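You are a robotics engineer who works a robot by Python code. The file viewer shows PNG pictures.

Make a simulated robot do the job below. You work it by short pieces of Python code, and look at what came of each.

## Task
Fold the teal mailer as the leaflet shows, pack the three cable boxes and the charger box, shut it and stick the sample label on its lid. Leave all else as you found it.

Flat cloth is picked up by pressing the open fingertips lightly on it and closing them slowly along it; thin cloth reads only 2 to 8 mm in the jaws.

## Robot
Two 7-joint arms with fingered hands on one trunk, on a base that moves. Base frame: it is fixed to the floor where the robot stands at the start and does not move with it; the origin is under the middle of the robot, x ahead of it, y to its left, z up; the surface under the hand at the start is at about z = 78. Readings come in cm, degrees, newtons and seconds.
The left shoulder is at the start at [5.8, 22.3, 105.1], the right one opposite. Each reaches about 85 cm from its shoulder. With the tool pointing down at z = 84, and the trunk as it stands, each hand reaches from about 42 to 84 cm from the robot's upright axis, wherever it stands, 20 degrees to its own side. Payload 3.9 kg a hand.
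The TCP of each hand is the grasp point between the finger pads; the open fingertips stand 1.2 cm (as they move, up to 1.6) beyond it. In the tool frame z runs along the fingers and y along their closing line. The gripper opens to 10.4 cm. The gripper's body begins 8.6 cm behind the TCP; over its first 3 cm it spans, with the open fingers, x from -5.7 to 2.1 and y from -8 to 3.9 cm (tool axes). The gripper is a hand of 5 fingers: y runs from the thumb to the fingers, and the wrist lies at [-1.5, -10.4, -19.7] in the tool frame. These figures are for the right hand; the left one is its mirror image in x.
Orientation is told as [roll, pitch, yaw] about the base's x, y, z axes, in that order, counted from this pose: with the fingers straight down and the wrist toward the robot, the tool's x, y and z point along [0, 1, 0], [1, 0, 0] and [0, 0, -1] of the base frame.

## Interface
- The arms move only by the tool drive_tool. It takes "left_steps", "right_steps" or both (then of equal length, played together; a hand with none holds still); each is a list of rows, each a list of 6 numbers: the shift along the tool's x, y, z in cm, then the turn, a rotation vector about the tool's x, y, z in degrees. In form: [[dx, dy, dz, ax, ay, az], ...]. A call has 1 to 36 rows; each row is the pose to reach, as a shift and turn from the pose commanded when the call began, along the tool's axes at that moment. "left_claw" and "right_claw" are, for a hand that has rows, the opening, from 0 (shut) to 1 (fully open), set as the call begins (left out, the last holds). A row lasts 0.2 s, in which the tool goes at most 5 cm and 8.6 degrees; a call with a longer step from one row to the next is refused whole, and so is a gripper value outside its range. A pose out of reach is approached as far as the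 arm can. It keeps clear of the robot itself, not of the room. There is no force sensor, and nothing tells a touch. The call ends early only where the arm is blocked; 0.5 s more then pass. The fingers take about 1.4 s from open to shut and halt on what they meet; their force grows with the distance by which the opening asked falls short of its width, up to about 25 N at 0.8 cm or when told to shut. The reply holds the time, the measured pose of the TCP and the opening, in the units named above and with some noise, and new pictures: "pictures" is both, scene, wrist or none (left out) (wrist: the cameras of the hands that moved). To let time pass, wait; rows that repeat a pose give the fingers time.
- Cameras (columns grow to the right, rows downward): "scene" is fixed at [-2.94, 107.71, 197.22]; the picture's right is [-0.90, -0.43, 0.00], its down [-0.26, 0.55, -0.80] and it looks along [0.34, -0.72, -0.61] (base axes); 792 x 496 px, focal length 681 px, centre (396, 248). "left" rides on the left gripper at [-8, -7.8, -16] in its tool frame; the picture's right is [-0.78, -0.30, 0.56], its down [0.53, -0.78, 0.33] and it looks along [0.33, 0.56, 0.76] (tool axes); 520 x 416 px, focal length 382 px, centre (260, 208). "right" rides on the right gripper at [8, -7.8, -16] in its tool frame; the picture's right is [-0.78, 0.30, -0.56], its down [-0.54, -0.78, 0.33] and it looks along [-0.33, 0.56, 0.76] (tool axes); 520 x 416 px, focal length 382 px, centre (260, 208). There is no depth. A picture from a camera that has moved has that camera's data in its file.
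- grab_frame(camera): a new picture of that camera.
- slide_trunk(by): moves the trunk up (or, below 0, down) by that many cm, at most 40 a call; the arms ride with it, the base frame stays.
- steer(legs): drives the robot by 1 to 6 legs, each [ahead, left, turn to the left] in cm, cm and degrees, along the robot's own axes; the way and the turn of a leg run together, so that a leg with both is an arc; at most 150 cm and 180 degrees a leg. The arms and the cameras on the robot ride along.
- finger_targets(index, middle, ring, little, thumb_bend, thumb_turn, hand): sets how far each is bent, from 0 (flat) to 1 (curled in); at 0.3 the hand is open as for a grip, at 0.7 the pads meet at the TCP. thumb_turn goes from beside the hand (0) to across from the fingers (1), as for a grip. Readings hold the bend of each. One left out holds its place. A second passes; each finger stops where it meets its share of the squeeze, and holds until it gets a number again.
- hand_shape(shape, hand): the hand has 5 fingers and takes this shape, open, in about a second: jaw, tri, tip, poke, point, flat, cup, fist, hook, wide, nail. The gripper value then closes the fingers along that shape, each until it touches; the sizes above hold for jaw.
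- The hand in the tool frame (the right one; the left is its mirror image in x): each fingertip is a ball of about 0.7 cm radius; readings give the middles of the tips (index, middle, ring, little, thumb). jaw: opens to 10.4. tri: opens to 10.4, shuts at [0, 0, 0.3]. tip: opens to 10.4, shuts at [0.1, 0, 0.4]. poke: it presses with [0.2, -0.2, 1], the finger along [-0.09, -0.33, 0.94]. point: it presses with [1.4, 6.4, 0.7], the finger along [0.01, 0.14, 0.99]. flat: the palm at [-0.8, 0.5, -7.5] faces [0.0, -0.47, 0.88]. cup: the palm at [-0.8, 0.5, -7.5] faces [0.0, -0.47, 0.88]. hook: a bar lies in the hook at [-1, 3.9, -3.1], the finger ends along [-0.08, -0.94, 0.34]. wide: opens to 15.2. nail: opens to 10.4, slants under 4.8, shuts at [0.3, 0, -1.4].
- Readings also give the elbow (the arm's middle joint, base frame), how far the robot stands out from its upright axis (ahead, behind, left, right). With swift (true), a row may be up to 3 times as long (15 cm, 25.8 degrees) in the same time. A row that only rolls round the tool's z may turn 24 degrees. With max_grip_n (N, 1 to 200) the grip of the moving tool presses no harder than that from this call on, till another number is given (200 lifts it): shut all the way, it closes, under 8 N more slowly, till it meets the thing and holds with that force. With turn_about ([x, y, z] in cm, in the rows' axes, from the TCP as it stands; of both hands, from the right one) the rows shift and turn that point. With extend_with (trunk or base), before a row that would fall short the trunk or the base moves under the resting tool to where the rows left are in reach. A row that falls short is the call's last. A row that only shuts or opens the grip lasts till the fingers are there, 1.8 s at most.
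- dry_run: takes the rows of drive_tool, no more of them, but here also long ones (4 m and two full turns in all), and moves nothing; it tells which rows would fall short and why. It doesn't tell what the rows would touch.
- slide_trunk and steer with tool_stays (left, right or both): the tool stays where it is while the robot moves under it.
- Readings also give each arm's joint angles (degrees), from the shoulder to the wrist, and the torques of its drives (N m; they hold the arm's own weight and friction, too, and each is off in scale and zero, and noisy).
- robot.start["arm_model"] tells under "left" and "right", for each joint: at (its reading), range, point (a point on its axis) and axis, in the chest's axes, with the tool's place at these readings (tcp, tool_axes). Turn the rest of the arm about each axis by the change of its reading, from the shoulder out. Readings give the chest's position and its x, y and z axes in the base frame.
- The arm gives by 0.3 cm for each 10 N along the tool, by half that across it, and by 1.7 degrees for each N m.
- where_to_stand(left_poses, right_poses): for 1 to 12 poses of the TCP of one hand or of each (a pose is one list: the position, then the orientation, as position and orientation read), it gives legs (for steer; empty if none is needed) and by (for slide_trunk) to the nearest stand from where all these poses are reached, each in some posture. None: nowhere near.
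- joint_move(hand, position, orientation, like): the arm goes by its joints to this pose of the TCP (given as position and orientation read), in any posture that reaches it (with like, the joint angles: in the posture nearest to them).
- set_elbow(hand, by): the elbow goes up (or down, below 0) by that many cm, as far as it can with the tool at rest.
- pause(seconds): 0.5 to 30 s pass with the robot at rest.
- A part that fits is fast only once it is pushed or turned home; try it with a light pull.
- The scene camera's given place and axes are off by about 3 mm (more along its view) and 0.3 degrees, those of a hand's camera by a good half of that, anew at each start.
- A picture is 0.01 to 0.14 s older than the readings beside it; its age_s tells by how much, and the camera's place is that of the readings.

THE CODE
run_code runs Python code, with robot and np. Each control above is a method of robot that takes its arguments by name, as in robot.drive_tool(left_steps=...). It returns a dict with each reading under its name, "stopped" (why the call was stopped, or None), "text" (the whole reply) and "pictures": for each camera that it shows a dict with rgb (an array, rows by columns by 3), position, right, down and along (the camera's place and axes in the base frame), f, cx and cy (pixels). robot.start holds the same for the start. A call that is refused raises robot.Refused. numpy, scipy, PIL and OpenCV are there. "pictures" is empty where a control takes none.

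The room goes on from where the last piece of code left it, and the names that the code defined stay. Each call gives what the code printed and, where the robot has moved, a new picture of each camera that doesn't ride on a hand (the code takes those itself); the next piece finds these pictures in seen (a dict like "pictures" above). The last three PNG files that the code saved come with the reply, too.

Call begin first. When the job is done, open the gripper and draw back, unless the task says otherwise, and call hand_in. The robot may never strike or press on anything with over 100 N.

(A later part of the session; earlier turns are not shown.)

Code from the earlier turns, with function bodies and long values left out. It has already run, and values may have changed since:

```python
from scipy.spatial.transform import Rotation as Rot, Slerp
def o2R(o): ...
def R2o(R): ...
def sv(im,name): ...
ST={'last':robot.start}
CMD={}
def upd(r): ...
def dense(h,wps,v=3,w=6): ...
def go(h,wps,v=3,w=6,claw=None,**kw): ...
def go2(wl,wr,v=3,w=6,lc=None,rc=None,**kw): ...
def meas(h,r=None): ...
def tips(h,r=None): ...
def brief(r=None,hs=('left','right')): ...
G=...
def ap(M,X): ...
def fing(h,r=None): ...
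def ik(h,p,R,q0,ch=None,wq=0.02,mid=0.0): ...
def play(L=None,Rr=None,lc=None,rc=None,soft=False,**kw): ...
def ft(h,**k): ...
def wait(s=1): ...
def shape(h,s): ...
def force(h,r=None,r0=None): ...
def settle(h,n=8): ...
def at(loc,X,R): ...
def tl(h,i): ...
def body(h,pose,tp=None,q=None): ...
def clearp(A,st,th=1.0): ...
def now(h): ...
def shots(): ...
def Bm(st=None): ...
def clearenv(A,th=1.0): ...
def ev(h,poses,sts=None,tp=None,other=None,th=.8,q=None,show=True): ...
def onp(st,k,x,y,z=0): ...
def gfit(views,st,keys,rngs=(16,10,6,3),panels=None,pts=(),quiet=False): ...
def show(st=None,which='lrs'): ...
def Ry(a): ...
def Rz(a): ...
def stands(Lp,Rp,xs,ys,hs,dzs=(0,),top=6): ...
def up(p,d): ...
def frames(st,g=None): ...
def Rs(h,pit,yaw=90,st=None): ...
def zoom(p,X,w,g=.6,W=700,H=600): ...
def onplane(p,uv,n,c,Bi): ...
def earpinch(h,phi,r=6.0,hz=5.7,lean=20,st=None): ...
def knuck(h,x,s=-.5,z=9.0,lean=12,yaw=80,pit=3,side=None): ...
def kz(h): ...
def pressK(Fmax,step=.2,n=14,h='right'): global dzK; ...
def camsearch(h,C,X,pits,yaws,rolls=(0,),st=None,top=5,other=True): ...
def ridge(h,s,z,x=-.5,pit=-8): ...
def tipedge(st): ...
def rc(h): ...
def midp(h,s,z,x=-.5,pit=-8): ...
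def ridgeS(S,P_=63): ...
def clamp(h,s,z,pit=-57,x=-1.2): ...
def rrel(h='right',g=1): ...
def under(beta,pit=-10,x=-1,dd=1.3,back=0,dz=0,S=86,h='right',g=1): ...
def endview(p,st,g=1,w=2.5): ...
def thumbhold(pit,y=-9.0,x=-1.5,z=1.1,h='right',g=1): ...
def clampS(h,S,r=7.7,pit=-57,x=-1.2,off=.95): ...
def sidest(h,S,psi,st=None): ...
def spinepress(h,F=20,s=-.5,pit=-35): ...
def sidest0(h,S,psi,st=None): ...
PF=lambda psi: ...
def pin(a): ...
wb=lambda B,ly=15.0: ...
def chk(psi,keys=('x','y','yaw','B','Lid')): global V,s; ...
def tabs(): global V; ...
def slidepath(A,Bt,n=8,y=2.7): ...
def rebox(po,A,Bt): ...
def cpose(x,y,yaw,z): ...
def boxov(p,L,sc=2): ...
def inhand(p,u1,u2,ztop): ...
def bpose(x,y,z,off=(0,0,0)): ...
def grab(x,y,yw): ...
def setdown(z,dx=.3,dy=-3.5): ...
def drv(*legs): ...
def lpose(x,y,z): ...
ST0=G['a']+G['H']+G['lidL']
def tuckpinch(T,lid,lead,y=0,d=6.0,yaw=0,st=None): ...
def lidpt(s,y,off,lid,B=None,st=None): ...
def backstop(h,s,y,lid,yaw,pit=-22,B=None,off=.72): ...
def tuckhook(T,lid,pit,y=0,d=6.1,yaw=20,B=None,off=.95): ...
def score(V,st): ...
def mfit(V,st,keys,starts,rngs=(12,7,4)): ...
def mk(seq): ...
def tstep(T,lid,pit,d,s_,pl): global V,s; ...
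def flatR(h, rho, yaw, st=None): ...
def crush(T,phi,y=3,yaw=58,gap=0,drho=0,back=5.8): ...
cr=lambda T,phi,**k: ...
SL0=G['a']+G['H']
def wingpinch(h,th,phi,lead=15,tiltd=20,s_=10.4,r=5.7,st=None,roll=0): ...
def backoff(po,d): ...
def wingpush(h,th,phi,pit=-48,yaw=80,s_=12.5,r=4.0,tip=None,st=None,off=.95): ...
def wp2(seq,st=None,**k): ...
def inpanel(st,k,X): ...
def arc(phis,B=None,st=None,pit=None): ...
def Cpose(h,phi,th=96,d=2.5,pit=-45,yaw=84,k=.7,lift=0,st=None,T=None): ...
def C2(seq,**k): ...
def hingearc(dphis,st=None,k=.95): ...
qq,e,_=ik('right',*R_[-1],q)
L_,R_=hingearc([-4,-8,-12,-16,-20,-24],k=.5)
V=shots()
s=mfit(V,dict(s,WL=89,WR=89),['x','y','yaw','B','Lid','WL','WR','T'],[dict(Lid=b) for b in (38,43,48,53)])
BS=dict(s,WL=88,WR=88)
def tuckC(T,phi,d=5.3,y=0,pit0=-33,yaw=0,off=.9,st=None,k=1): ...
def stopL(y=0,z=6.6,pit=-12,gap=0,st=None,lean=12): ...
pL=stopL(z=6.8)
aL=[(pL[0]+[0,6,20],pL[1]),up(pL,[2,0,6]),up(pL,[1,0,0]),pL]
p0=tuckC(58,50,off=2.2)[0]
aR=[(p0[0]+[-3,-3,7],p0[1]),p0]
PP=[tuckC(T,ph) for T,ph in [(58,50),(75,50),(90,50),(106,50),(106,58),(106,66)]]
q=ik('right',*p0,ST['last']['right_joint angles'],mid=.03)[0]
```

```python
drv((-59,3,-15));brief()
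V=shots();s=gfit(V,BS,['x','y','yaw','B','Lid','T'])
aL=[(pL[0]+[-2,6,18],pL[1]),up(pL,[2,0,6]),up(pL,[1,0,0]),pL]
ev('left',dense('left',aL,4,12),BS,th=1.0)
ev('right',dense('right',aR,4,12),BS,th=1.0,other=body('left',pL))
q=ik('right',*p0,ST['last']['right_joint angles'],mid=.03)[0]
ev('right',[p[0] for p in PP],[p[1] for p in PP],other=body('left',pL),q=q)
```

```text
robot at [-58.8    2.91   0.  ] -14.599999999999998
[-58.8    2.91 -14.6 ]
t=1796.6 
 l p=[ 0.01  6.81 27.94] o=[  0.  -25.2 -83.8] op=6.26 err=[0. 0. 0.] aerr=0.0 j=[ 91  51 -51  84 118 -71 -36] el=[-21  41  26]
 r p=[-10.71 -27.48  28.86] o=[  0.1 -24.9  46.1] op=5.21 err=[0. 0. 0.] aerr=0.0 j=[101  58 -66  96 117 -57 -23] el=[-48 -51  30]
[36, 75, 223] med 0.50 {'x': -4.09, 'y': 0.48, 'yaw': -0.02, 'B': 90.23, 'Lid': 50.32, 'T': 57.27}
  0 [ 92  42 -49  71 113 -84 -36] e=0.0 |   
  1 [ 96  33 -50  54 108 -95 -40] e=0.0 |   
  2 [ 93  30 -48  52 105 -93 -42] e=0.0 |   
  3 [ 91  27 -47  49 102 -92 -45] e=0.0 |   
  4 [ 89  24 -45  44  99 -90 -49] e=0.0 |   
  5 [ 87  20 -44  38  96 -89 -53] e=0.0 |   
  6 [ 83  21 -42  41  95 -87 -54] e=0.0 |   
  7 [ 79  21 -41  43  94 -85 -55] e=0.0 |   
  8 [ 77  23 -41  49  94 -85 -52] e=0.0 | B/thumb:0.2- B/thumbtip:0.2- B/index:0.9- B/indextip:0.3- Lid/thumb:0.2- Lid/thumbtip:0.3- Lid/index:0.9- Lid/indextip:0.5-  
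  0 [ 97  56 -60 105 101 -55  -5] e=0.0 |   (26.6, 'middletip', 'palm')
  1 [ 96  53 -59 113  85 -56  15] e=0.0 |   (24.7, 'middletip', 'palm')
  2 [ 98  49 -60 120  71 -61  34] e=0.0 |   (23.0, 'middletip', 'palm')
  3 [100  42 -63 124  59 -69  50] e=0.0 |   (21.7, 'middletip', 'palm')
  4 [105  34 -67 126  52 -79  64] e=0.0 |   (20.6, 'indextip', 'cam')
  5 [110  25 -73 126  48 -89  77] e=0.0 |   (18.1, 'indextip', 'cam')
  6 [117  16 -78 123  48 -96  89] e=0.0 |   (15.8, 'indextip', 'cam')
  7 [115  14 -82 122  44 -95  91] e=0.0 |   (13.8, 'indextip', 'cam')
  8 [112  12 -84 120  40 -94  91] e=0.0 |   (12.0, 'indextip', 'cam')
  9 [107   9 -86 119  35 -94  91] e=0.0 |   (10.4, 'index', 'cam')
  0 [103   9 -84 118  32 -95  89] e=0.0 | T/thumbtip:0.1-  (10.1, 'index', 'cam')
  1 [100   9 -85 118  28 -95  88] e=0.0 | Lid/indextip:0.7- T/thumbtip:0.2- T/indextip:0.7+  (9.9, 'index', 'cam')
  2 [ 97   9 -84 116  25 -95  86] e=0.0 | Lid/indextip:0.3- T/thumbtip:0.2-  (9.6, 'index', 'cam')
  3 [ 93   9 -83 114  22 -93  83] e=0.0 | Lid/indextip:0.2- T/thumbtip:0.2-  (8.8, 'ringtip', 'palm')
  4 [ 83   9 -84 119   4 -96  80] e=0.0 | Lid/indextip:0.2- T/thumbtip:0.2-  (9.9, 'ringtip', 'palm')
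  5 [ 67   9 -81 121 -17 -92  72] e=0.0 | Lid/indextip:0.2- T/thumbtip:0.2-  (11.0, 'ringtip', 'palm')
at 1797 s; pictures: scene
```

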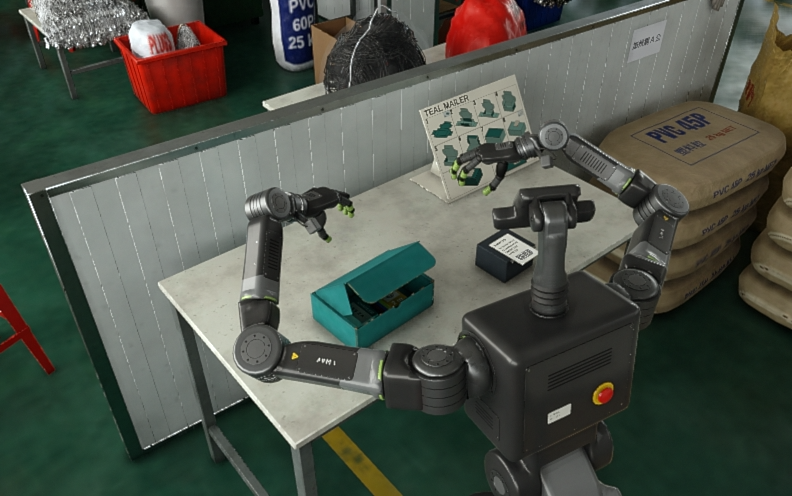

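```python
BS=dict(s,x=-4.05,y=.42,yaw=.1)
pL=stopL(z=6.8,gap=.15)
go('left',[(pL[0]+[-2,6,18],pL[1]),up(pL,[2,0,6]),up(pL,[1,0,0])],v=1.5,w=4)
p0=tuckC(57,50.3,off=2.2)[0]
go('right',[(p0[0]+[-3,-3,7],p0[1]),p0],v=1.5,w=4)
go('left',[pL],v=.4);brief()
V=shots();s=gfit(V,BS,['x','y','yaw','B','Lid','T']);show(s,'lrs')
```

```text
t=1808.5 
 l p=[6.08 0.75 7.21] o=[-12.1 -11.3 -85.3] op=6.27 err=[0.09 0.33 0.12] aerr=0.1 j=[ 84  28 -62  49 112 -77 -54] el=[-16  29  21]
 r p=[-10.76   0.61  21.65] o=[  0.1 -28.2   0.3] op=5.21 err=[0.33 0.17 0.31] aerr=0.3 j=[114   9 -90 118  39 -91  96] el=[-30 -31  36]
[30, 15, 140] med 0.23 {'x': -3.96, 'y': 0.26, 'yaw': -0.05, 'B': 91.89, 'Lid': 48.32, 'T': 60.92}
at 1808 s; pictures: scene, l.png, r.png, s.png
```

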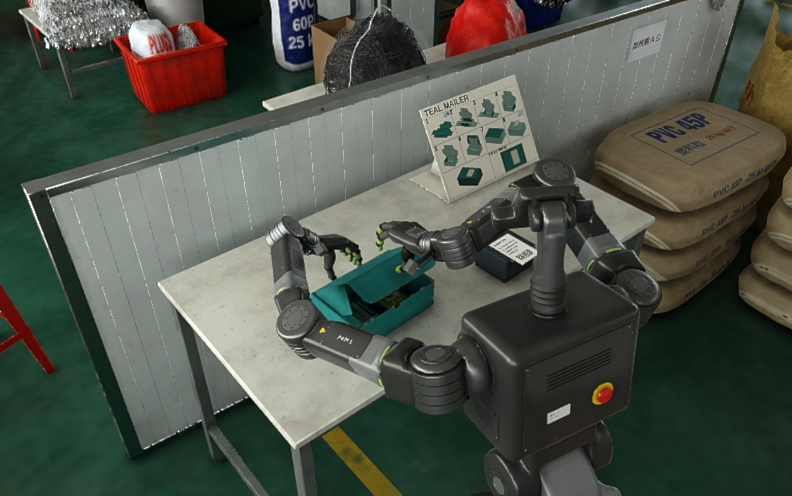

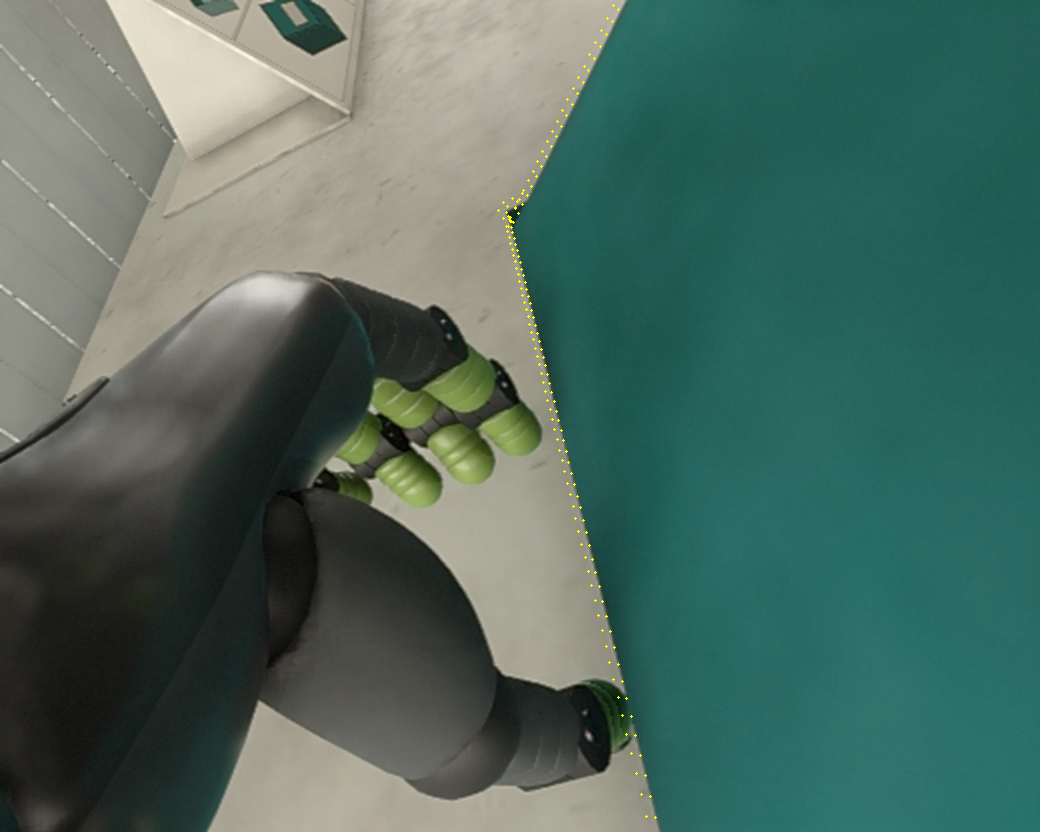

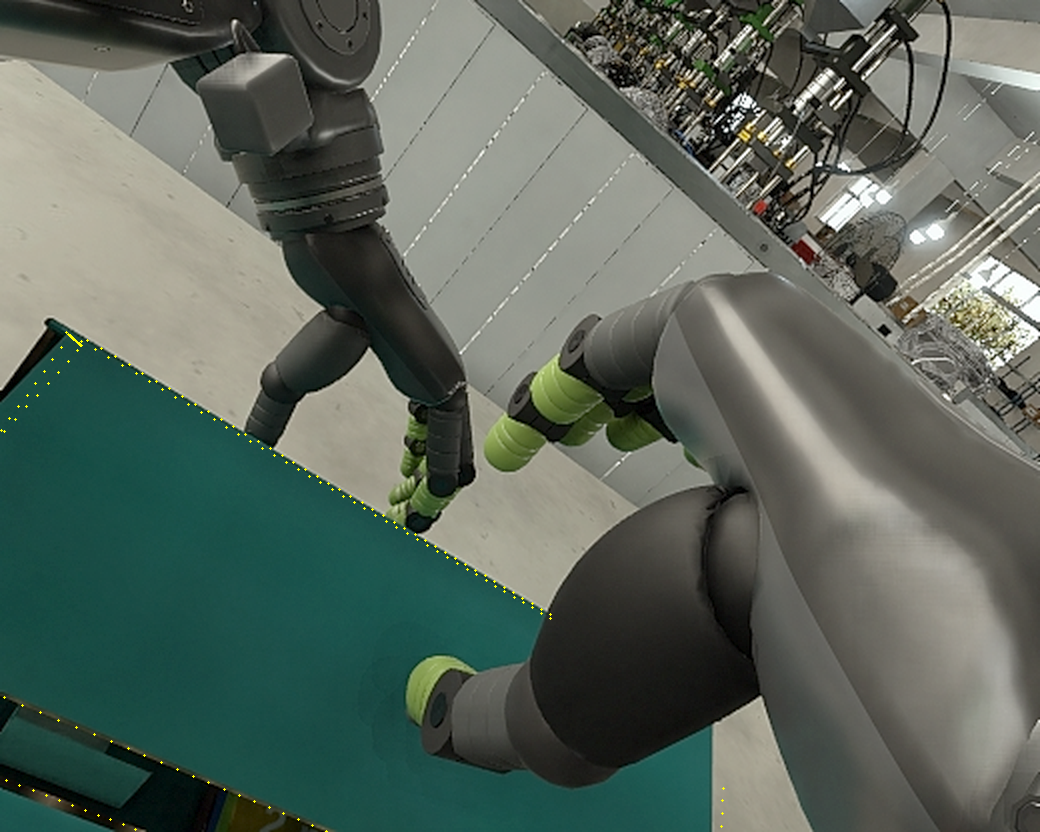

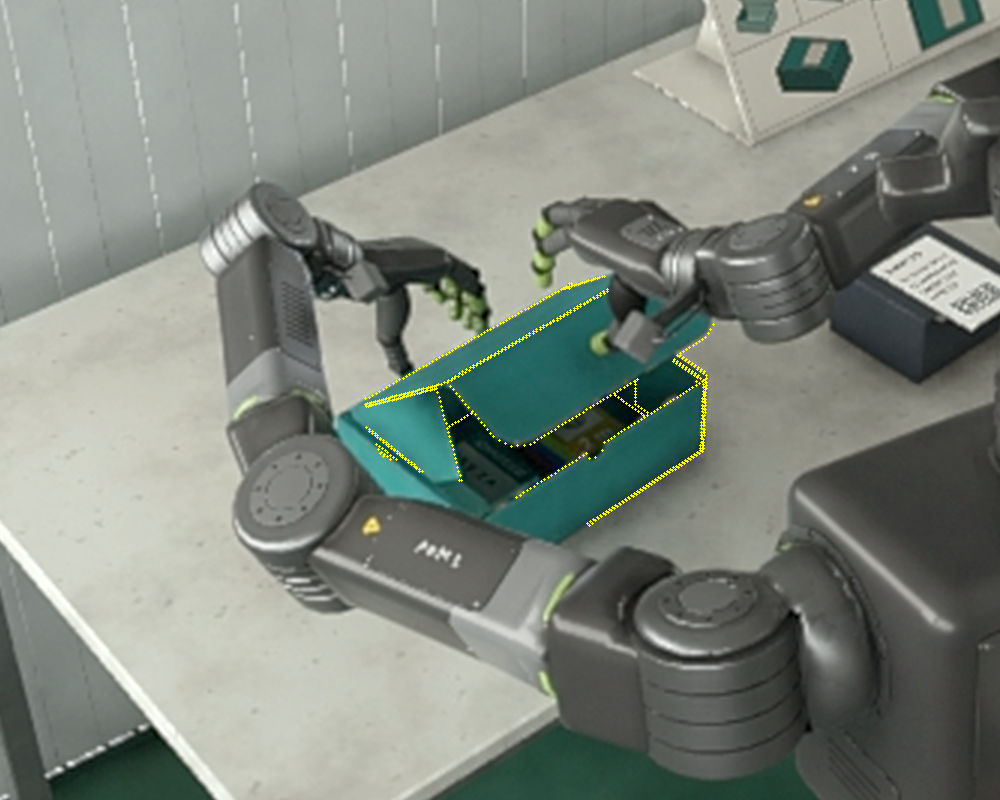

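```python
BS=dict(BS,x=-4.0,y=.38,yaw=0.05,B=90.5,Lid=49.8,T=58)
go('left',[stopL(z=6.8,gap=-.2)],v=.3)
r0t=go('right',[tuckC(57,50.3,off=1.3)[0]],v=.5)
go('right',[tuckC(T,ph)[0] for T,ph in [(58,50.3),(66,50.5),(74,51),(82,51),(90,51),(98,51.5),(106,52)]],v=.45,w=3);brief();fing('right');print(force('right',None,r0t))
V=shots();s=mfit(V,BS,['x','y','yaw','B','Lid','T'],[dict(T=T,Lid=l) for T in (95,105) for l in (50,55)]);show(s,'lrs')
```

```text
t=1813.3 
 l p=[5.83 0.72 7.05] o=[-12.2 -11.3 -85.3] op=6.07 err=[ 0.14  0.35 -0.04] aerr=0.1 j=[ 84  28 -62  50 112 -77 -53] el=[-17  29  21]
 r p=[-8.55  0.56 16.16] o=[  0.  -29.8  -0.1] op=5.52 err=[0.01 0.15 0.22] aerr=0.2 j=[107   8 -97 115  28 -88  98] el=[-29 -31  33]
right fingers op 5.52 bend [0.5, 0.35, 0.3, 0.31, 0.46, 0.99] tips [[0.51, 3.36, 0.43], [-1.1, 5.25, 0.43], [-2.81, 5.88, 0.0], [-4.33, 5.56, -1.9], [0.01, -3.8, 0.37]]
[-2.29  0.57  0.54]
180 {'x': -3.62, 'y': 0.3, 'yaw': -0.18, 'B': 90.85, 'Lid': 56.83, 'T': 100.45}
179 {'x': -3.63, 'y': 0.29, 'yaw': -0.16, 'B': 90.86, 'Lid': 56.81, 'T': 100.49}
at 1813 s; pictures: scene, l.png, r.png, s.png
```

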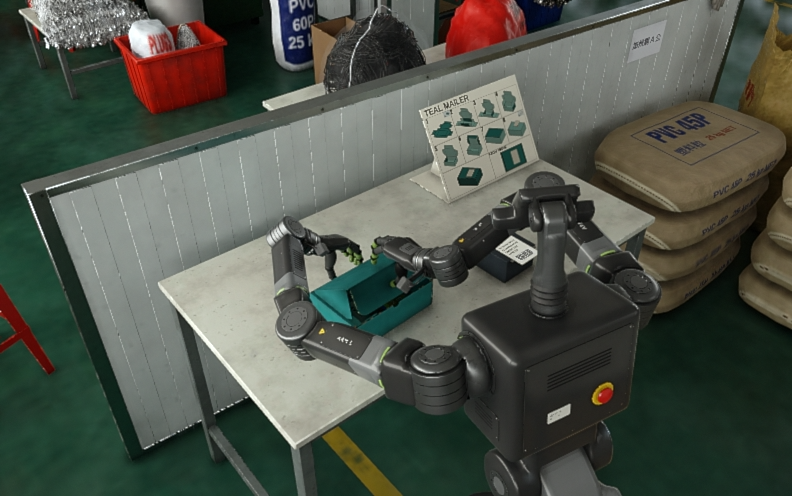

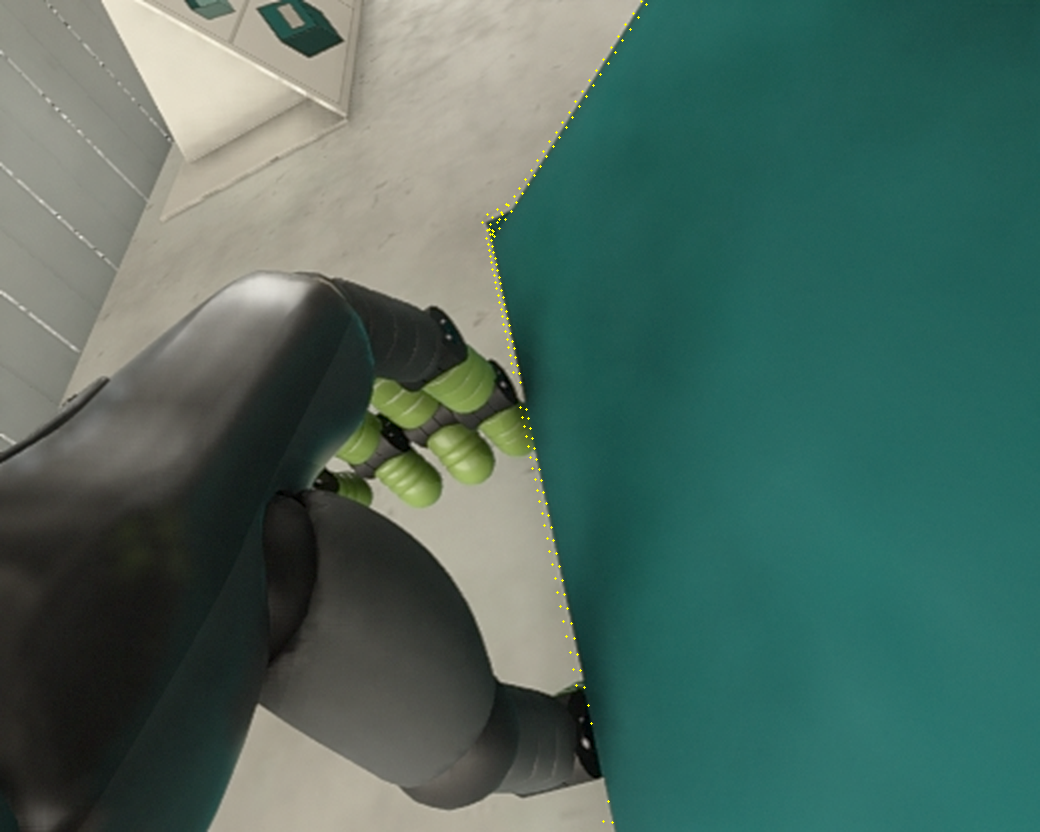

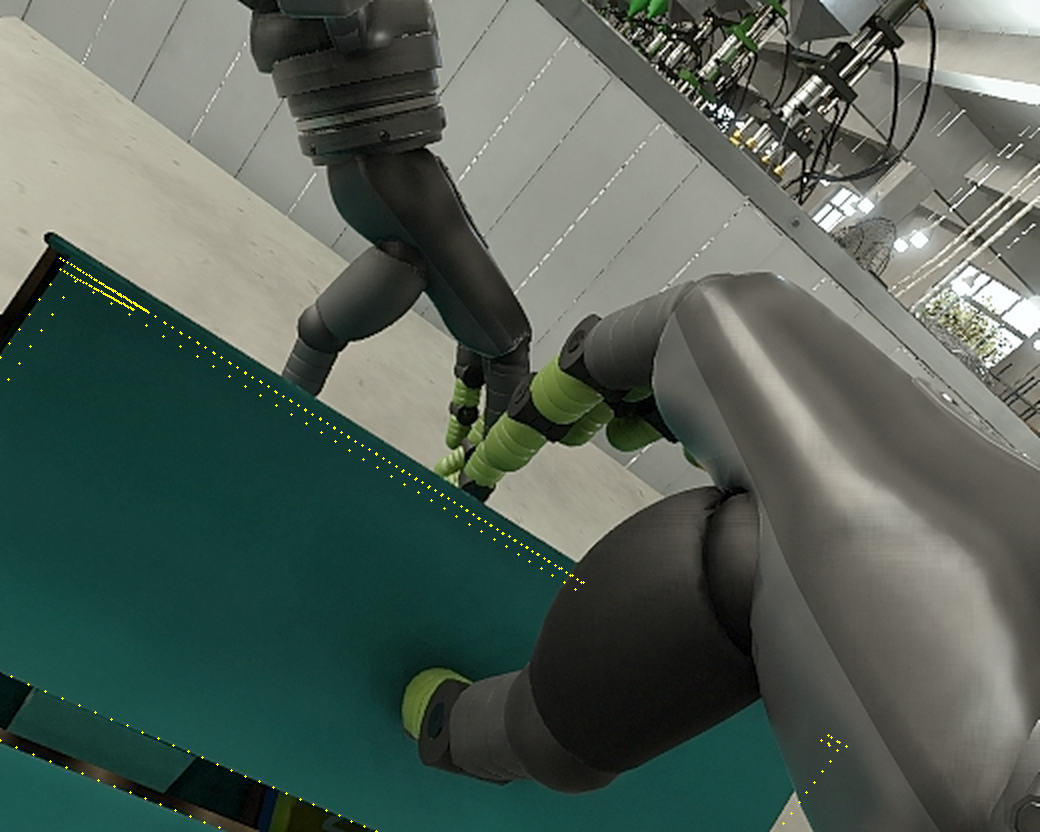

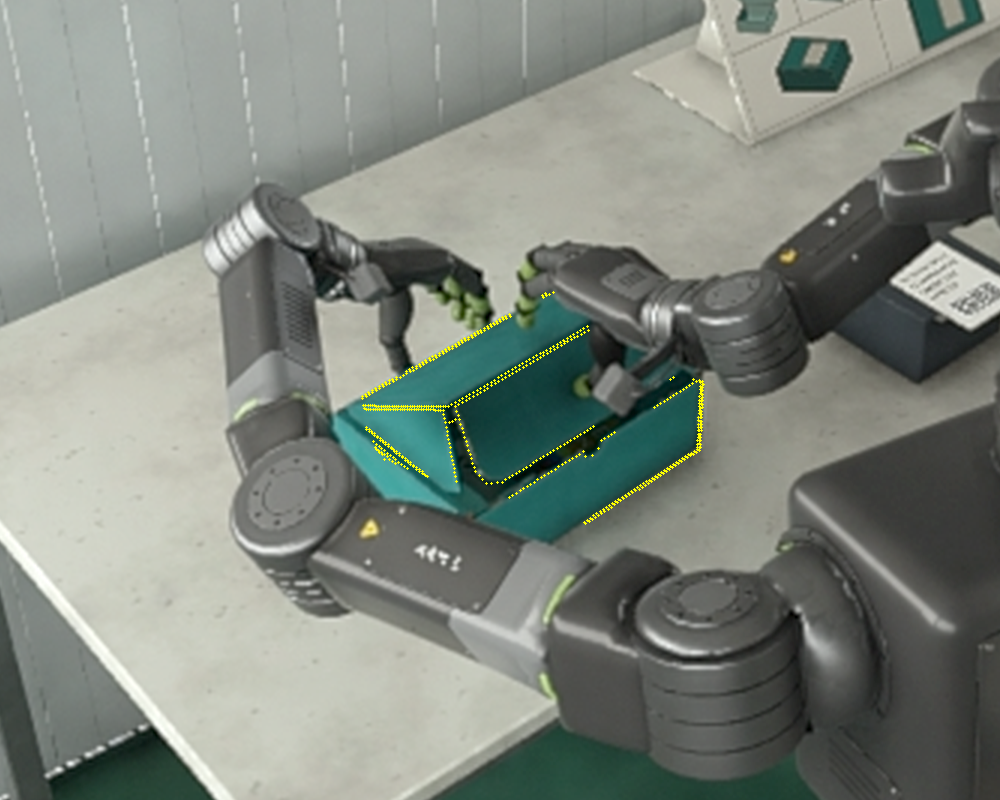

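```python
BS=dict(s)
l=inpanel(BS,'T',tips('right')[4]);print('thumb d,off',l[0]-ST0,l[1],l[2]);l2=inpanel(BS,'Lid',tips('right')[0]);print('idx',l2[0]-SL0,l2[2])
def tiploc(st): return ap(np.linalg.inv(Bm(st)),onp(st,'T',ST0+7.63,0,-.19))
print(tiploc(BS))
err=meas('right')[0]-CMD['right'][0]
def thumbto(T,phi,k=1):
    st=dict(BS,T=T);st['Lid']=phi-(st['B']-90);ph0=BS['B']+BS['Lid']-90
    R=Ry(-k*(phi-ph0))@CMD['right'][1];return up(at(tl('right',4),ap(frames(st)['T'],l),R),-err),st
PP=[thumbto(T,ph) for T,ph in [(104,57.5),(108,57.7),(108.5,60),(108.5,62)]]
for po,t in PP: print(np.round(po[0],2),tiploc(t),clearp(body('right',po),t,.6))
go('right',[p[0] for p in PP],v=.3,w=2);brief();fing('right');print(force('right',None,r0t))
V=shots();s=mfit(V,PP[-1][1],['x','y','yaw','B','Lid','T','F'],[dict(T=T,Lid=l_) for T in (101,108) for l_ in (58,62)]);show(s,'rs');print(tiploc(s))
```

```text
thumb d,off 3.9216615730194277 0.24561031153404178 -1.1191288042858911
idx 13.520044352977376 -2.240897382204949
[-8.56  0.   10.16]
[-8.33  0.41 15.85] [-8.12  0.   10.04] T/thumbtip:0.3-
[-8.12  0.41 15.65] [-7.61  0.    9.82] T/thumbtip:0.3-
[-8.38  0.41 15.11] [-7.6   0.    9.16] T/thumbtip:0.3-
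[-8.62  0.41 14.64] [-7.62 -0.    8.6 ] T/thumbtip:0.3-
t=1815.0 
 l p=[5.89 0.65 7.14] o=[-12.1 -11.3 -85.3] op=6.16 err=[0.2  0.29 0.05] aerr=0.1 j=[ 84  28 -62  50 112 -77 -53] el=[-16  29  22]
 r p=[-8.65  0.48 14.99] o=[  0.2 -34.    0.1] op=5.52 err=[-0.03  0.07  0.35] aerr=0.4 j=[ 106    8 -101  117   21  -89  102] el=[-28 -31  32]
right fingers op 5.52 bend [0.5, 0.35, 0.3, 0.31, 0.46, 0.99] tips [[0.51, 3.36, 0.43], [-1.1, 5.25, 0.43], [-2.81, 5.88, 0.0], [-4.33, 5.56, -1.9], [0.01, -3.8, 0.37]]
[ 0.95  1.55 -1.08]
159 {'x': -3.61, 'y': 0.25, 'yaw': -0.19, 'B': 90.94, 'Lid': 61.82, 'T': 110.71, 'F': 90.69}
158 {'x': -3.55, 'y': 0.26, 'yaw': -0.23, 'B': 91.34, 'Lid': 61.39, 'T': 110.64, 'F': 90.29}
[-7.34  0.    8.34]
at 1815 s; pictures: scene, r.png, s.png
```

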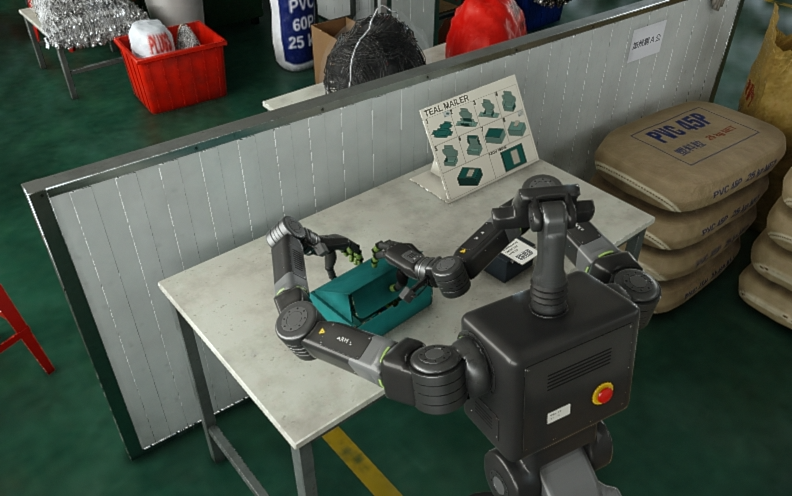

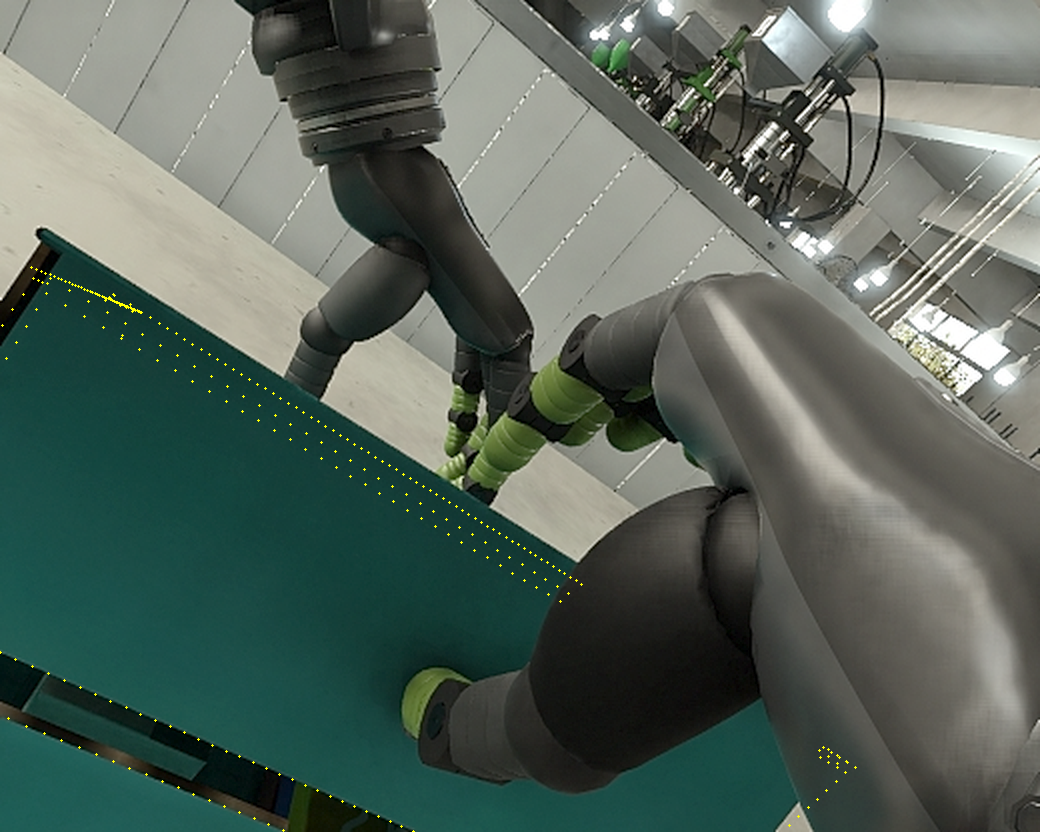

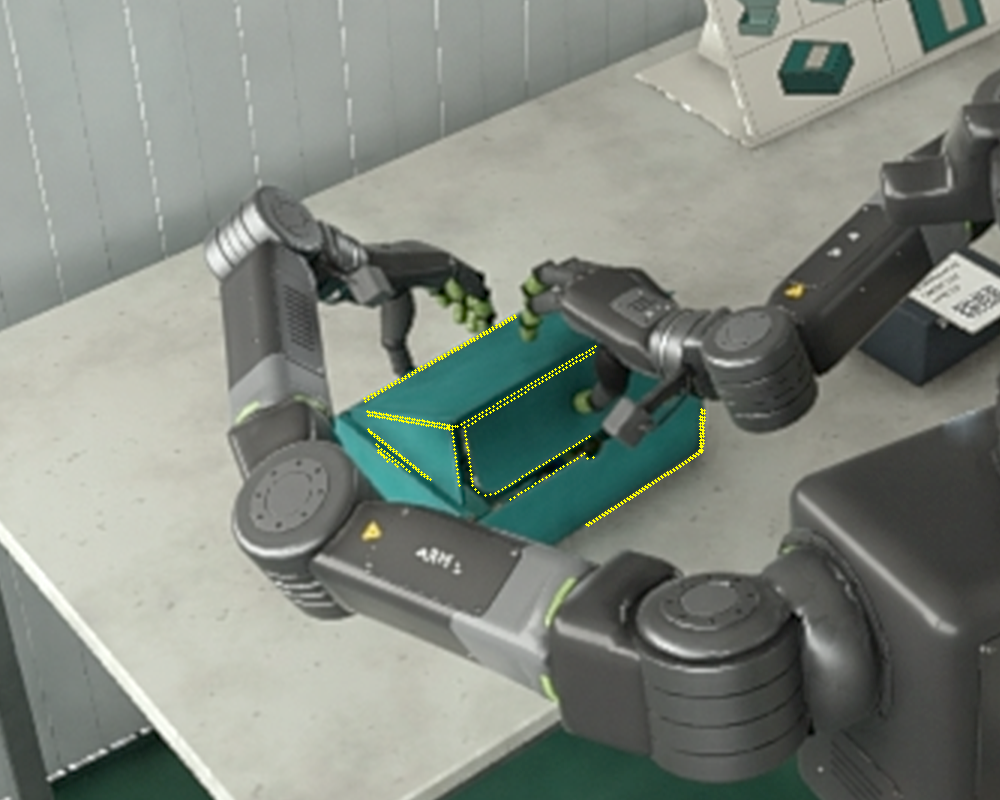

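```python
BS=dict(s,Lid=60,T=107.5)
def rotR(dphis,st=None,k=1,i=4):
    st=st or BS;c=onp(st,'Lid',G['a']+G['H'],0,0);ey=Rz(st['yaw'])[:,1];p,R=CMD['right'];X=p+R@tl('right',i)
    return [at(tl('right',i),c+Rot.from_rotvec(-ey*np.radians(a)).as_matrix()@(X-c),Rot.from_rotvec(-ey*np.radians(a*k)).as_matrix()@R) for a in dphis]
PP=rotR([3,6,9.5],k=.3);print(clearp(body('right',PP[-1]),dict(BS,Lid=69.5),1.2))
go('right',PP,v=.35,w=2);brief(hs=('right',));fing('right');print(force('right',None,r0t))
V=shots();s=mfit(V,BS,['x','y','yaw','B','Lid','T','F'],[dict(T=T,Lid=l_) for T in (101,108) for l_ in (64,69)]);show(s,'rs');print(tiploc(s))
```

```text
F/thumbtip:0.7+ Lid/indextip:0.7- T/thumbtip:0.3-
t=1817.3 
 r p=[-9.07  0.59 12.3 ] o=[  0.2 -37.   -0.2] op=5.40 err=[0.09 0.17 0.27] aerr=0.3 j=[ 103    6 -105  118   14  -92  106] el=[-28 -30  30]
right fingers op 5.4 bend [0.5, 0.35, 0.3, 0.31, 0.46, 0.99] tips [[0.51, 3.36, 0.43], [-1.1, 5.25, 0.43], [-2.81, 5.88, 0.0], [-4.33, 5.56, -1.9], [-0.03, -3.6, 0.33]]
[ 2.01  1.7  -1.5 ]
117 {'x': -3.55, 'y': 0.27, 'yaw': -0.06, 'B': 91.35, 'Lid': 69.38, 'T': 113.41, 'F': 89.28}
112 {'x': -3.63, 'y': 0.65, 'yaw': 0.02, 'B': 90.83, 'Lid': 66.04, 'T': 107.44, 'F': 89.91}
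[-6.89  0.    6.17]
at 1817 s; pictures: scene, r.png, s.png
```

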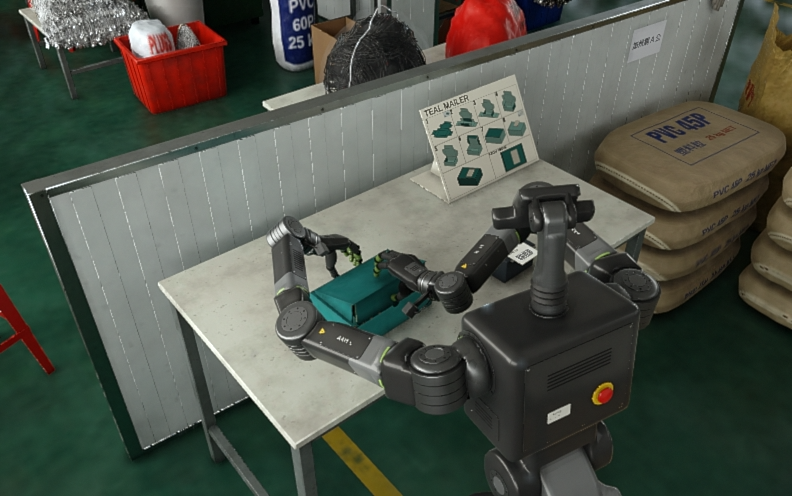

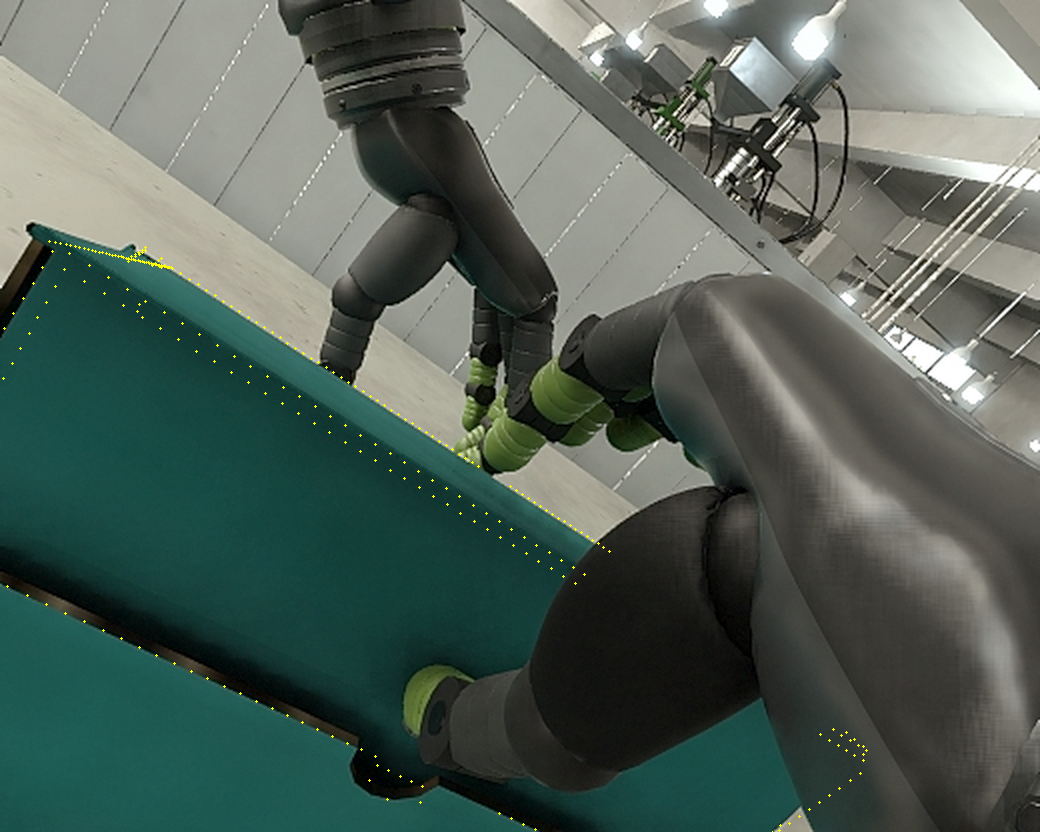

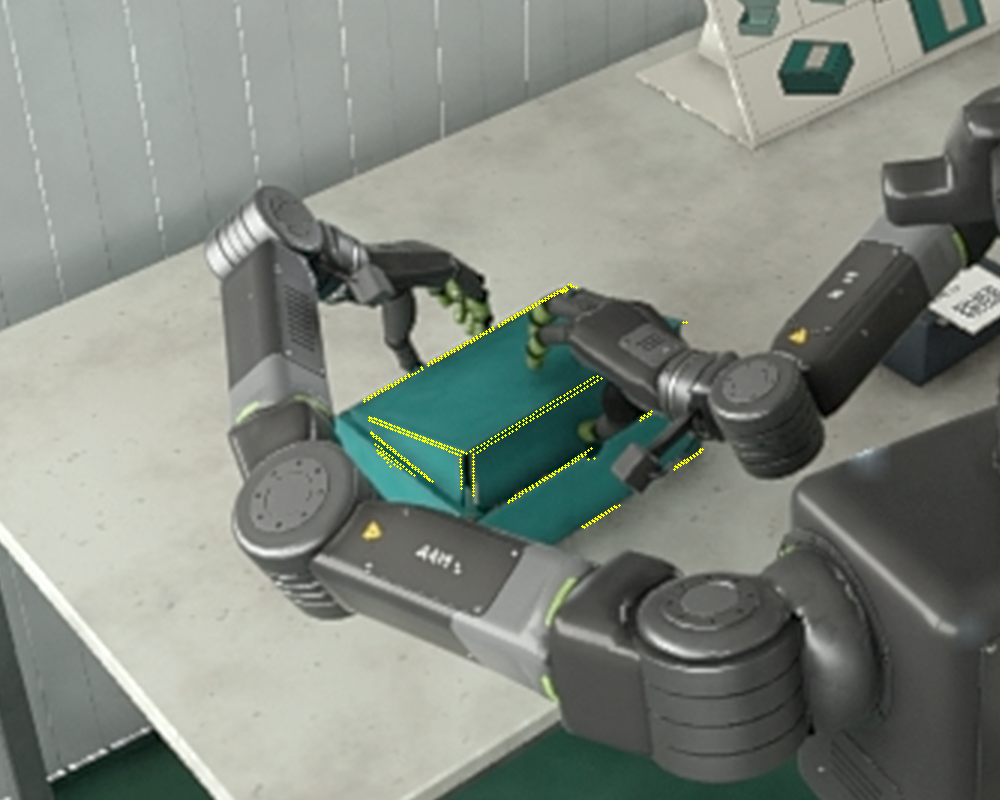

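```python
BS=dict(s,Lid=67.5,T=100,B=91,F=90,x=-3.6,y=.3)
R_=CMD['right'][1];err=meas('right')[0]-CMD['right'][0]
def idxlid(phi,s_=14.8,y=.8,off=.92,R=None,st=None):
    st=dict(st or BS);st['Lid']=phi-(st['B']-90);st['T']=min(100,90+(90-phi)*.5)
    return up(at(tl('right',0),onp(st,'Lid',SL0+s_,y,-off),R_ if R is None else R),-err),st
print(inpanel(BS,'Lid',tips('right')[0])-[SL0,0,0])
PP=[idxlid(ph) for ph in (68.5,72,76,80,84,87)]
ev('right',[p[0] for p in PP],[p[1] for p in PP],th=1.0,other=now('left'))
go('right',[p[0] for p in PP[:2]],v=.35,w=2);r0t=ST['last']
go('right',[p[0] for p in PP[2:]],v=.35,w=2);brief(hs=('right',));fing('right');print(force('right',None,r0t))
V=shots();s=mfit(V,PP[-1][1],['x','y','yaw','B','Lid','F'],[dict(Lid=l_) for l_ in (82,86)]);show(s,'lrs')
```

```text
[12.24  0.78 -1.25]
  0 [ 89   9 -94 123   5 -99  92] e=0.0 | Lid/indextip:-0.1-  (11.8, 'ringtip', 'palm')
  1 [ 77   9 -87 123  -4 -99  81] e=0.0 | Lid/indextip:-0.1-  (12.1, 'ringtip', 'index')
  2 [ 66   8 -80 123 -12 -97  71] e=0.0 | Lid/indextip:-0.1-  (12.4, 'ringtip', 'index')
  3 [ 56   7 -74 123 -19 -94  62] e=0.0 | Lid/indextip:-0.1-  (12.6, 'ringtip', 'index')
  4 [ 47   5 -69 123 -24 -89  54] e=0.0 | Lid/indextip:-0.1-  (12.6, 'ringtip', 'index')
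  5 [ 40   3 -65 122 -28 -86  49] e=0.0 | Lid/indextip:-0.1-  (12.6, 'ringtip', 'index')
t=1822.6 
 r p=[-12.7    0.62   8.31] o=[  0.1 -37.4  -0.2] op=5.44 err=[0.25 0.19 0.24] aerr=0.3 j=[  99    5 -111  122    8  -99  111] el=[-28 -29  27]
right fingers op 5.44 bend [0.49, 0.35, 0.3, 0.31, 0.47, 1.0] tips [[0.63, 3.52, 0.47], [-1.1, 5.25, 0.43], [-2.81, 5.88, 0.0], [-4.33, 5.56, -1.9], [-0.02, -3.38, 0.35]]
[-0.18 -0.8  -0.74]
152 {'x': -3.85, 'y': 0.41, 'yaw': -0.15, 'B': 89.86, 'Lid': 99.93, 'F': 90.51}
148 {'x': -3.83, 'y': 0.41, 'yaw': -0.08, 'B': 89.95, 'Lid': 100.41, 'F': 90.63}
at 1823 s; pictures: scene, l.png, r.png, s.png
```

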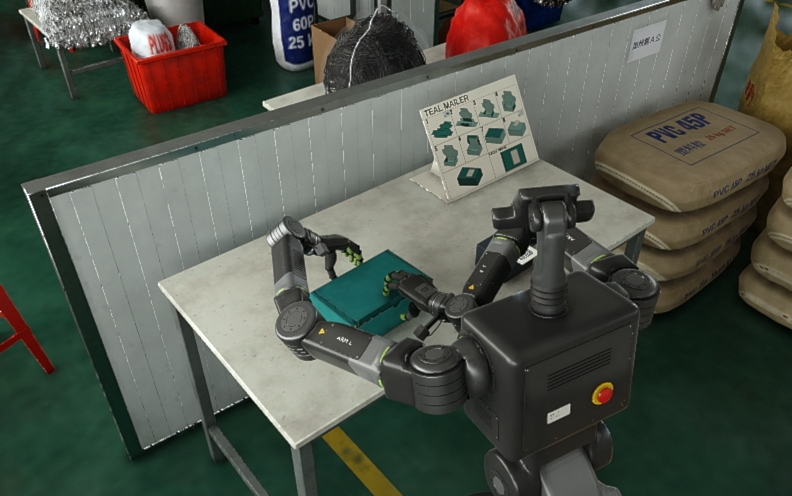

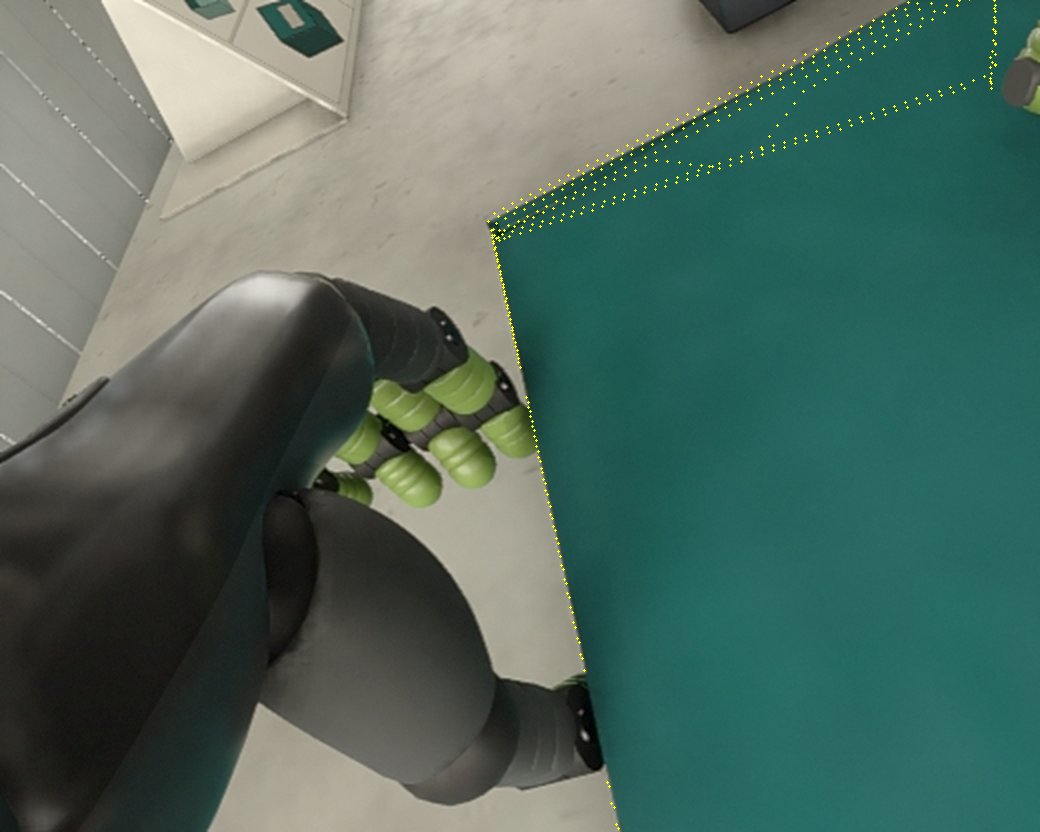

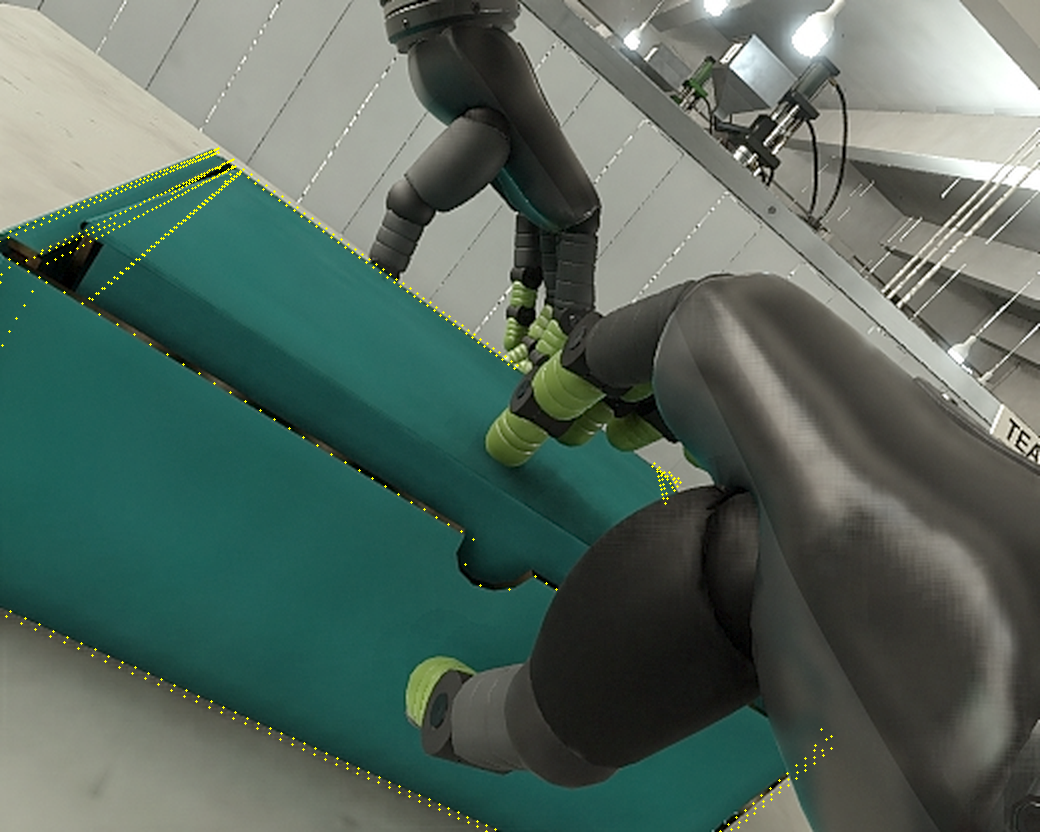

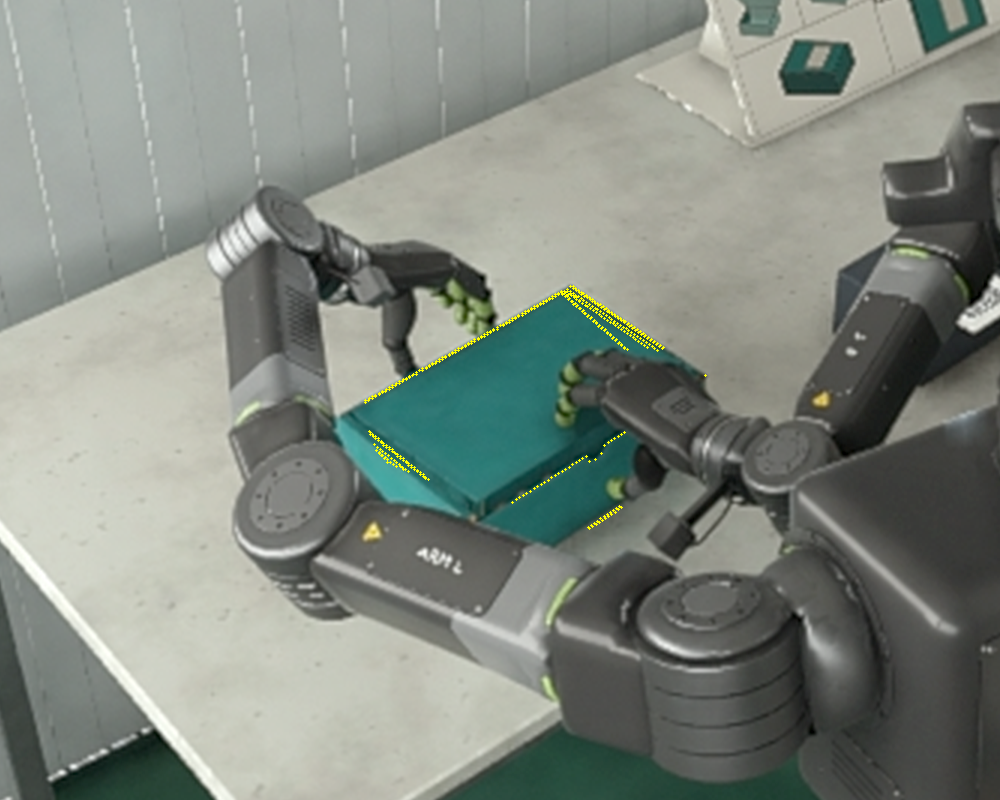

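```python
BS=dict(s,Lid=86,T=92)
p_,R_=CMD['right'];r0t=ST['last']
for i in range(1,12):
    go('right',[(p_+[0,0,-.22*i],R_)]);f=force('right',None,r0t)
    print(i,np.round(tips('right')[0],2),tl('right',0),np.round(f,1))
    if f[2]>7 or tl('right',0)[1]>4.2: break
V=shots();show(None,'r');sv(zoom(V[2],ap(Bm(),[0,0,8]),40,.7,1000,800),'s.png')
```

```text
1 [-9.67  1.33 10.05] [0.63 3.52 0.47] [-0.1  0.3 -0.3]
2 [-9.72  1.11  9.69] [0.63 3.52 0.47] [ 0.9  1.  -0.8]
3 [-9.7   1.15  9.53] [0.63 3.52 0.47] [ 0.   0.6 -0.5]
4 [-9.64  1.17  9.35] [0.63 3.52 0.47] [ 2.1  1.4 -1.2]
5 [-9.78  1.13  9.08] [0.63 3.52 0.47] [ 0.5  0.5 -0.5]
6 [-9.58  1.21  8.74] [0.63 3.52 0.47] [ 0.4  0.6 -0.6]
7 [-9.82  1.16  8.57] [0.63 3.52 0.47] [0.9 0.5 1.4]
8 [-9.81  1.14  8.69] [0.58 3.67 0.35] [1.1 1.6 3.3]
9 [-9.81  1.19  8.64] [0.58 3.67 0.35] [-1.3 -0.   6.4]
10 [-9.62  1.01  8.53] [0.52 3.82 0.42] [-1.6  1.2  9. ]
at 1828 s; pictures: scene, r.png, s.png
```

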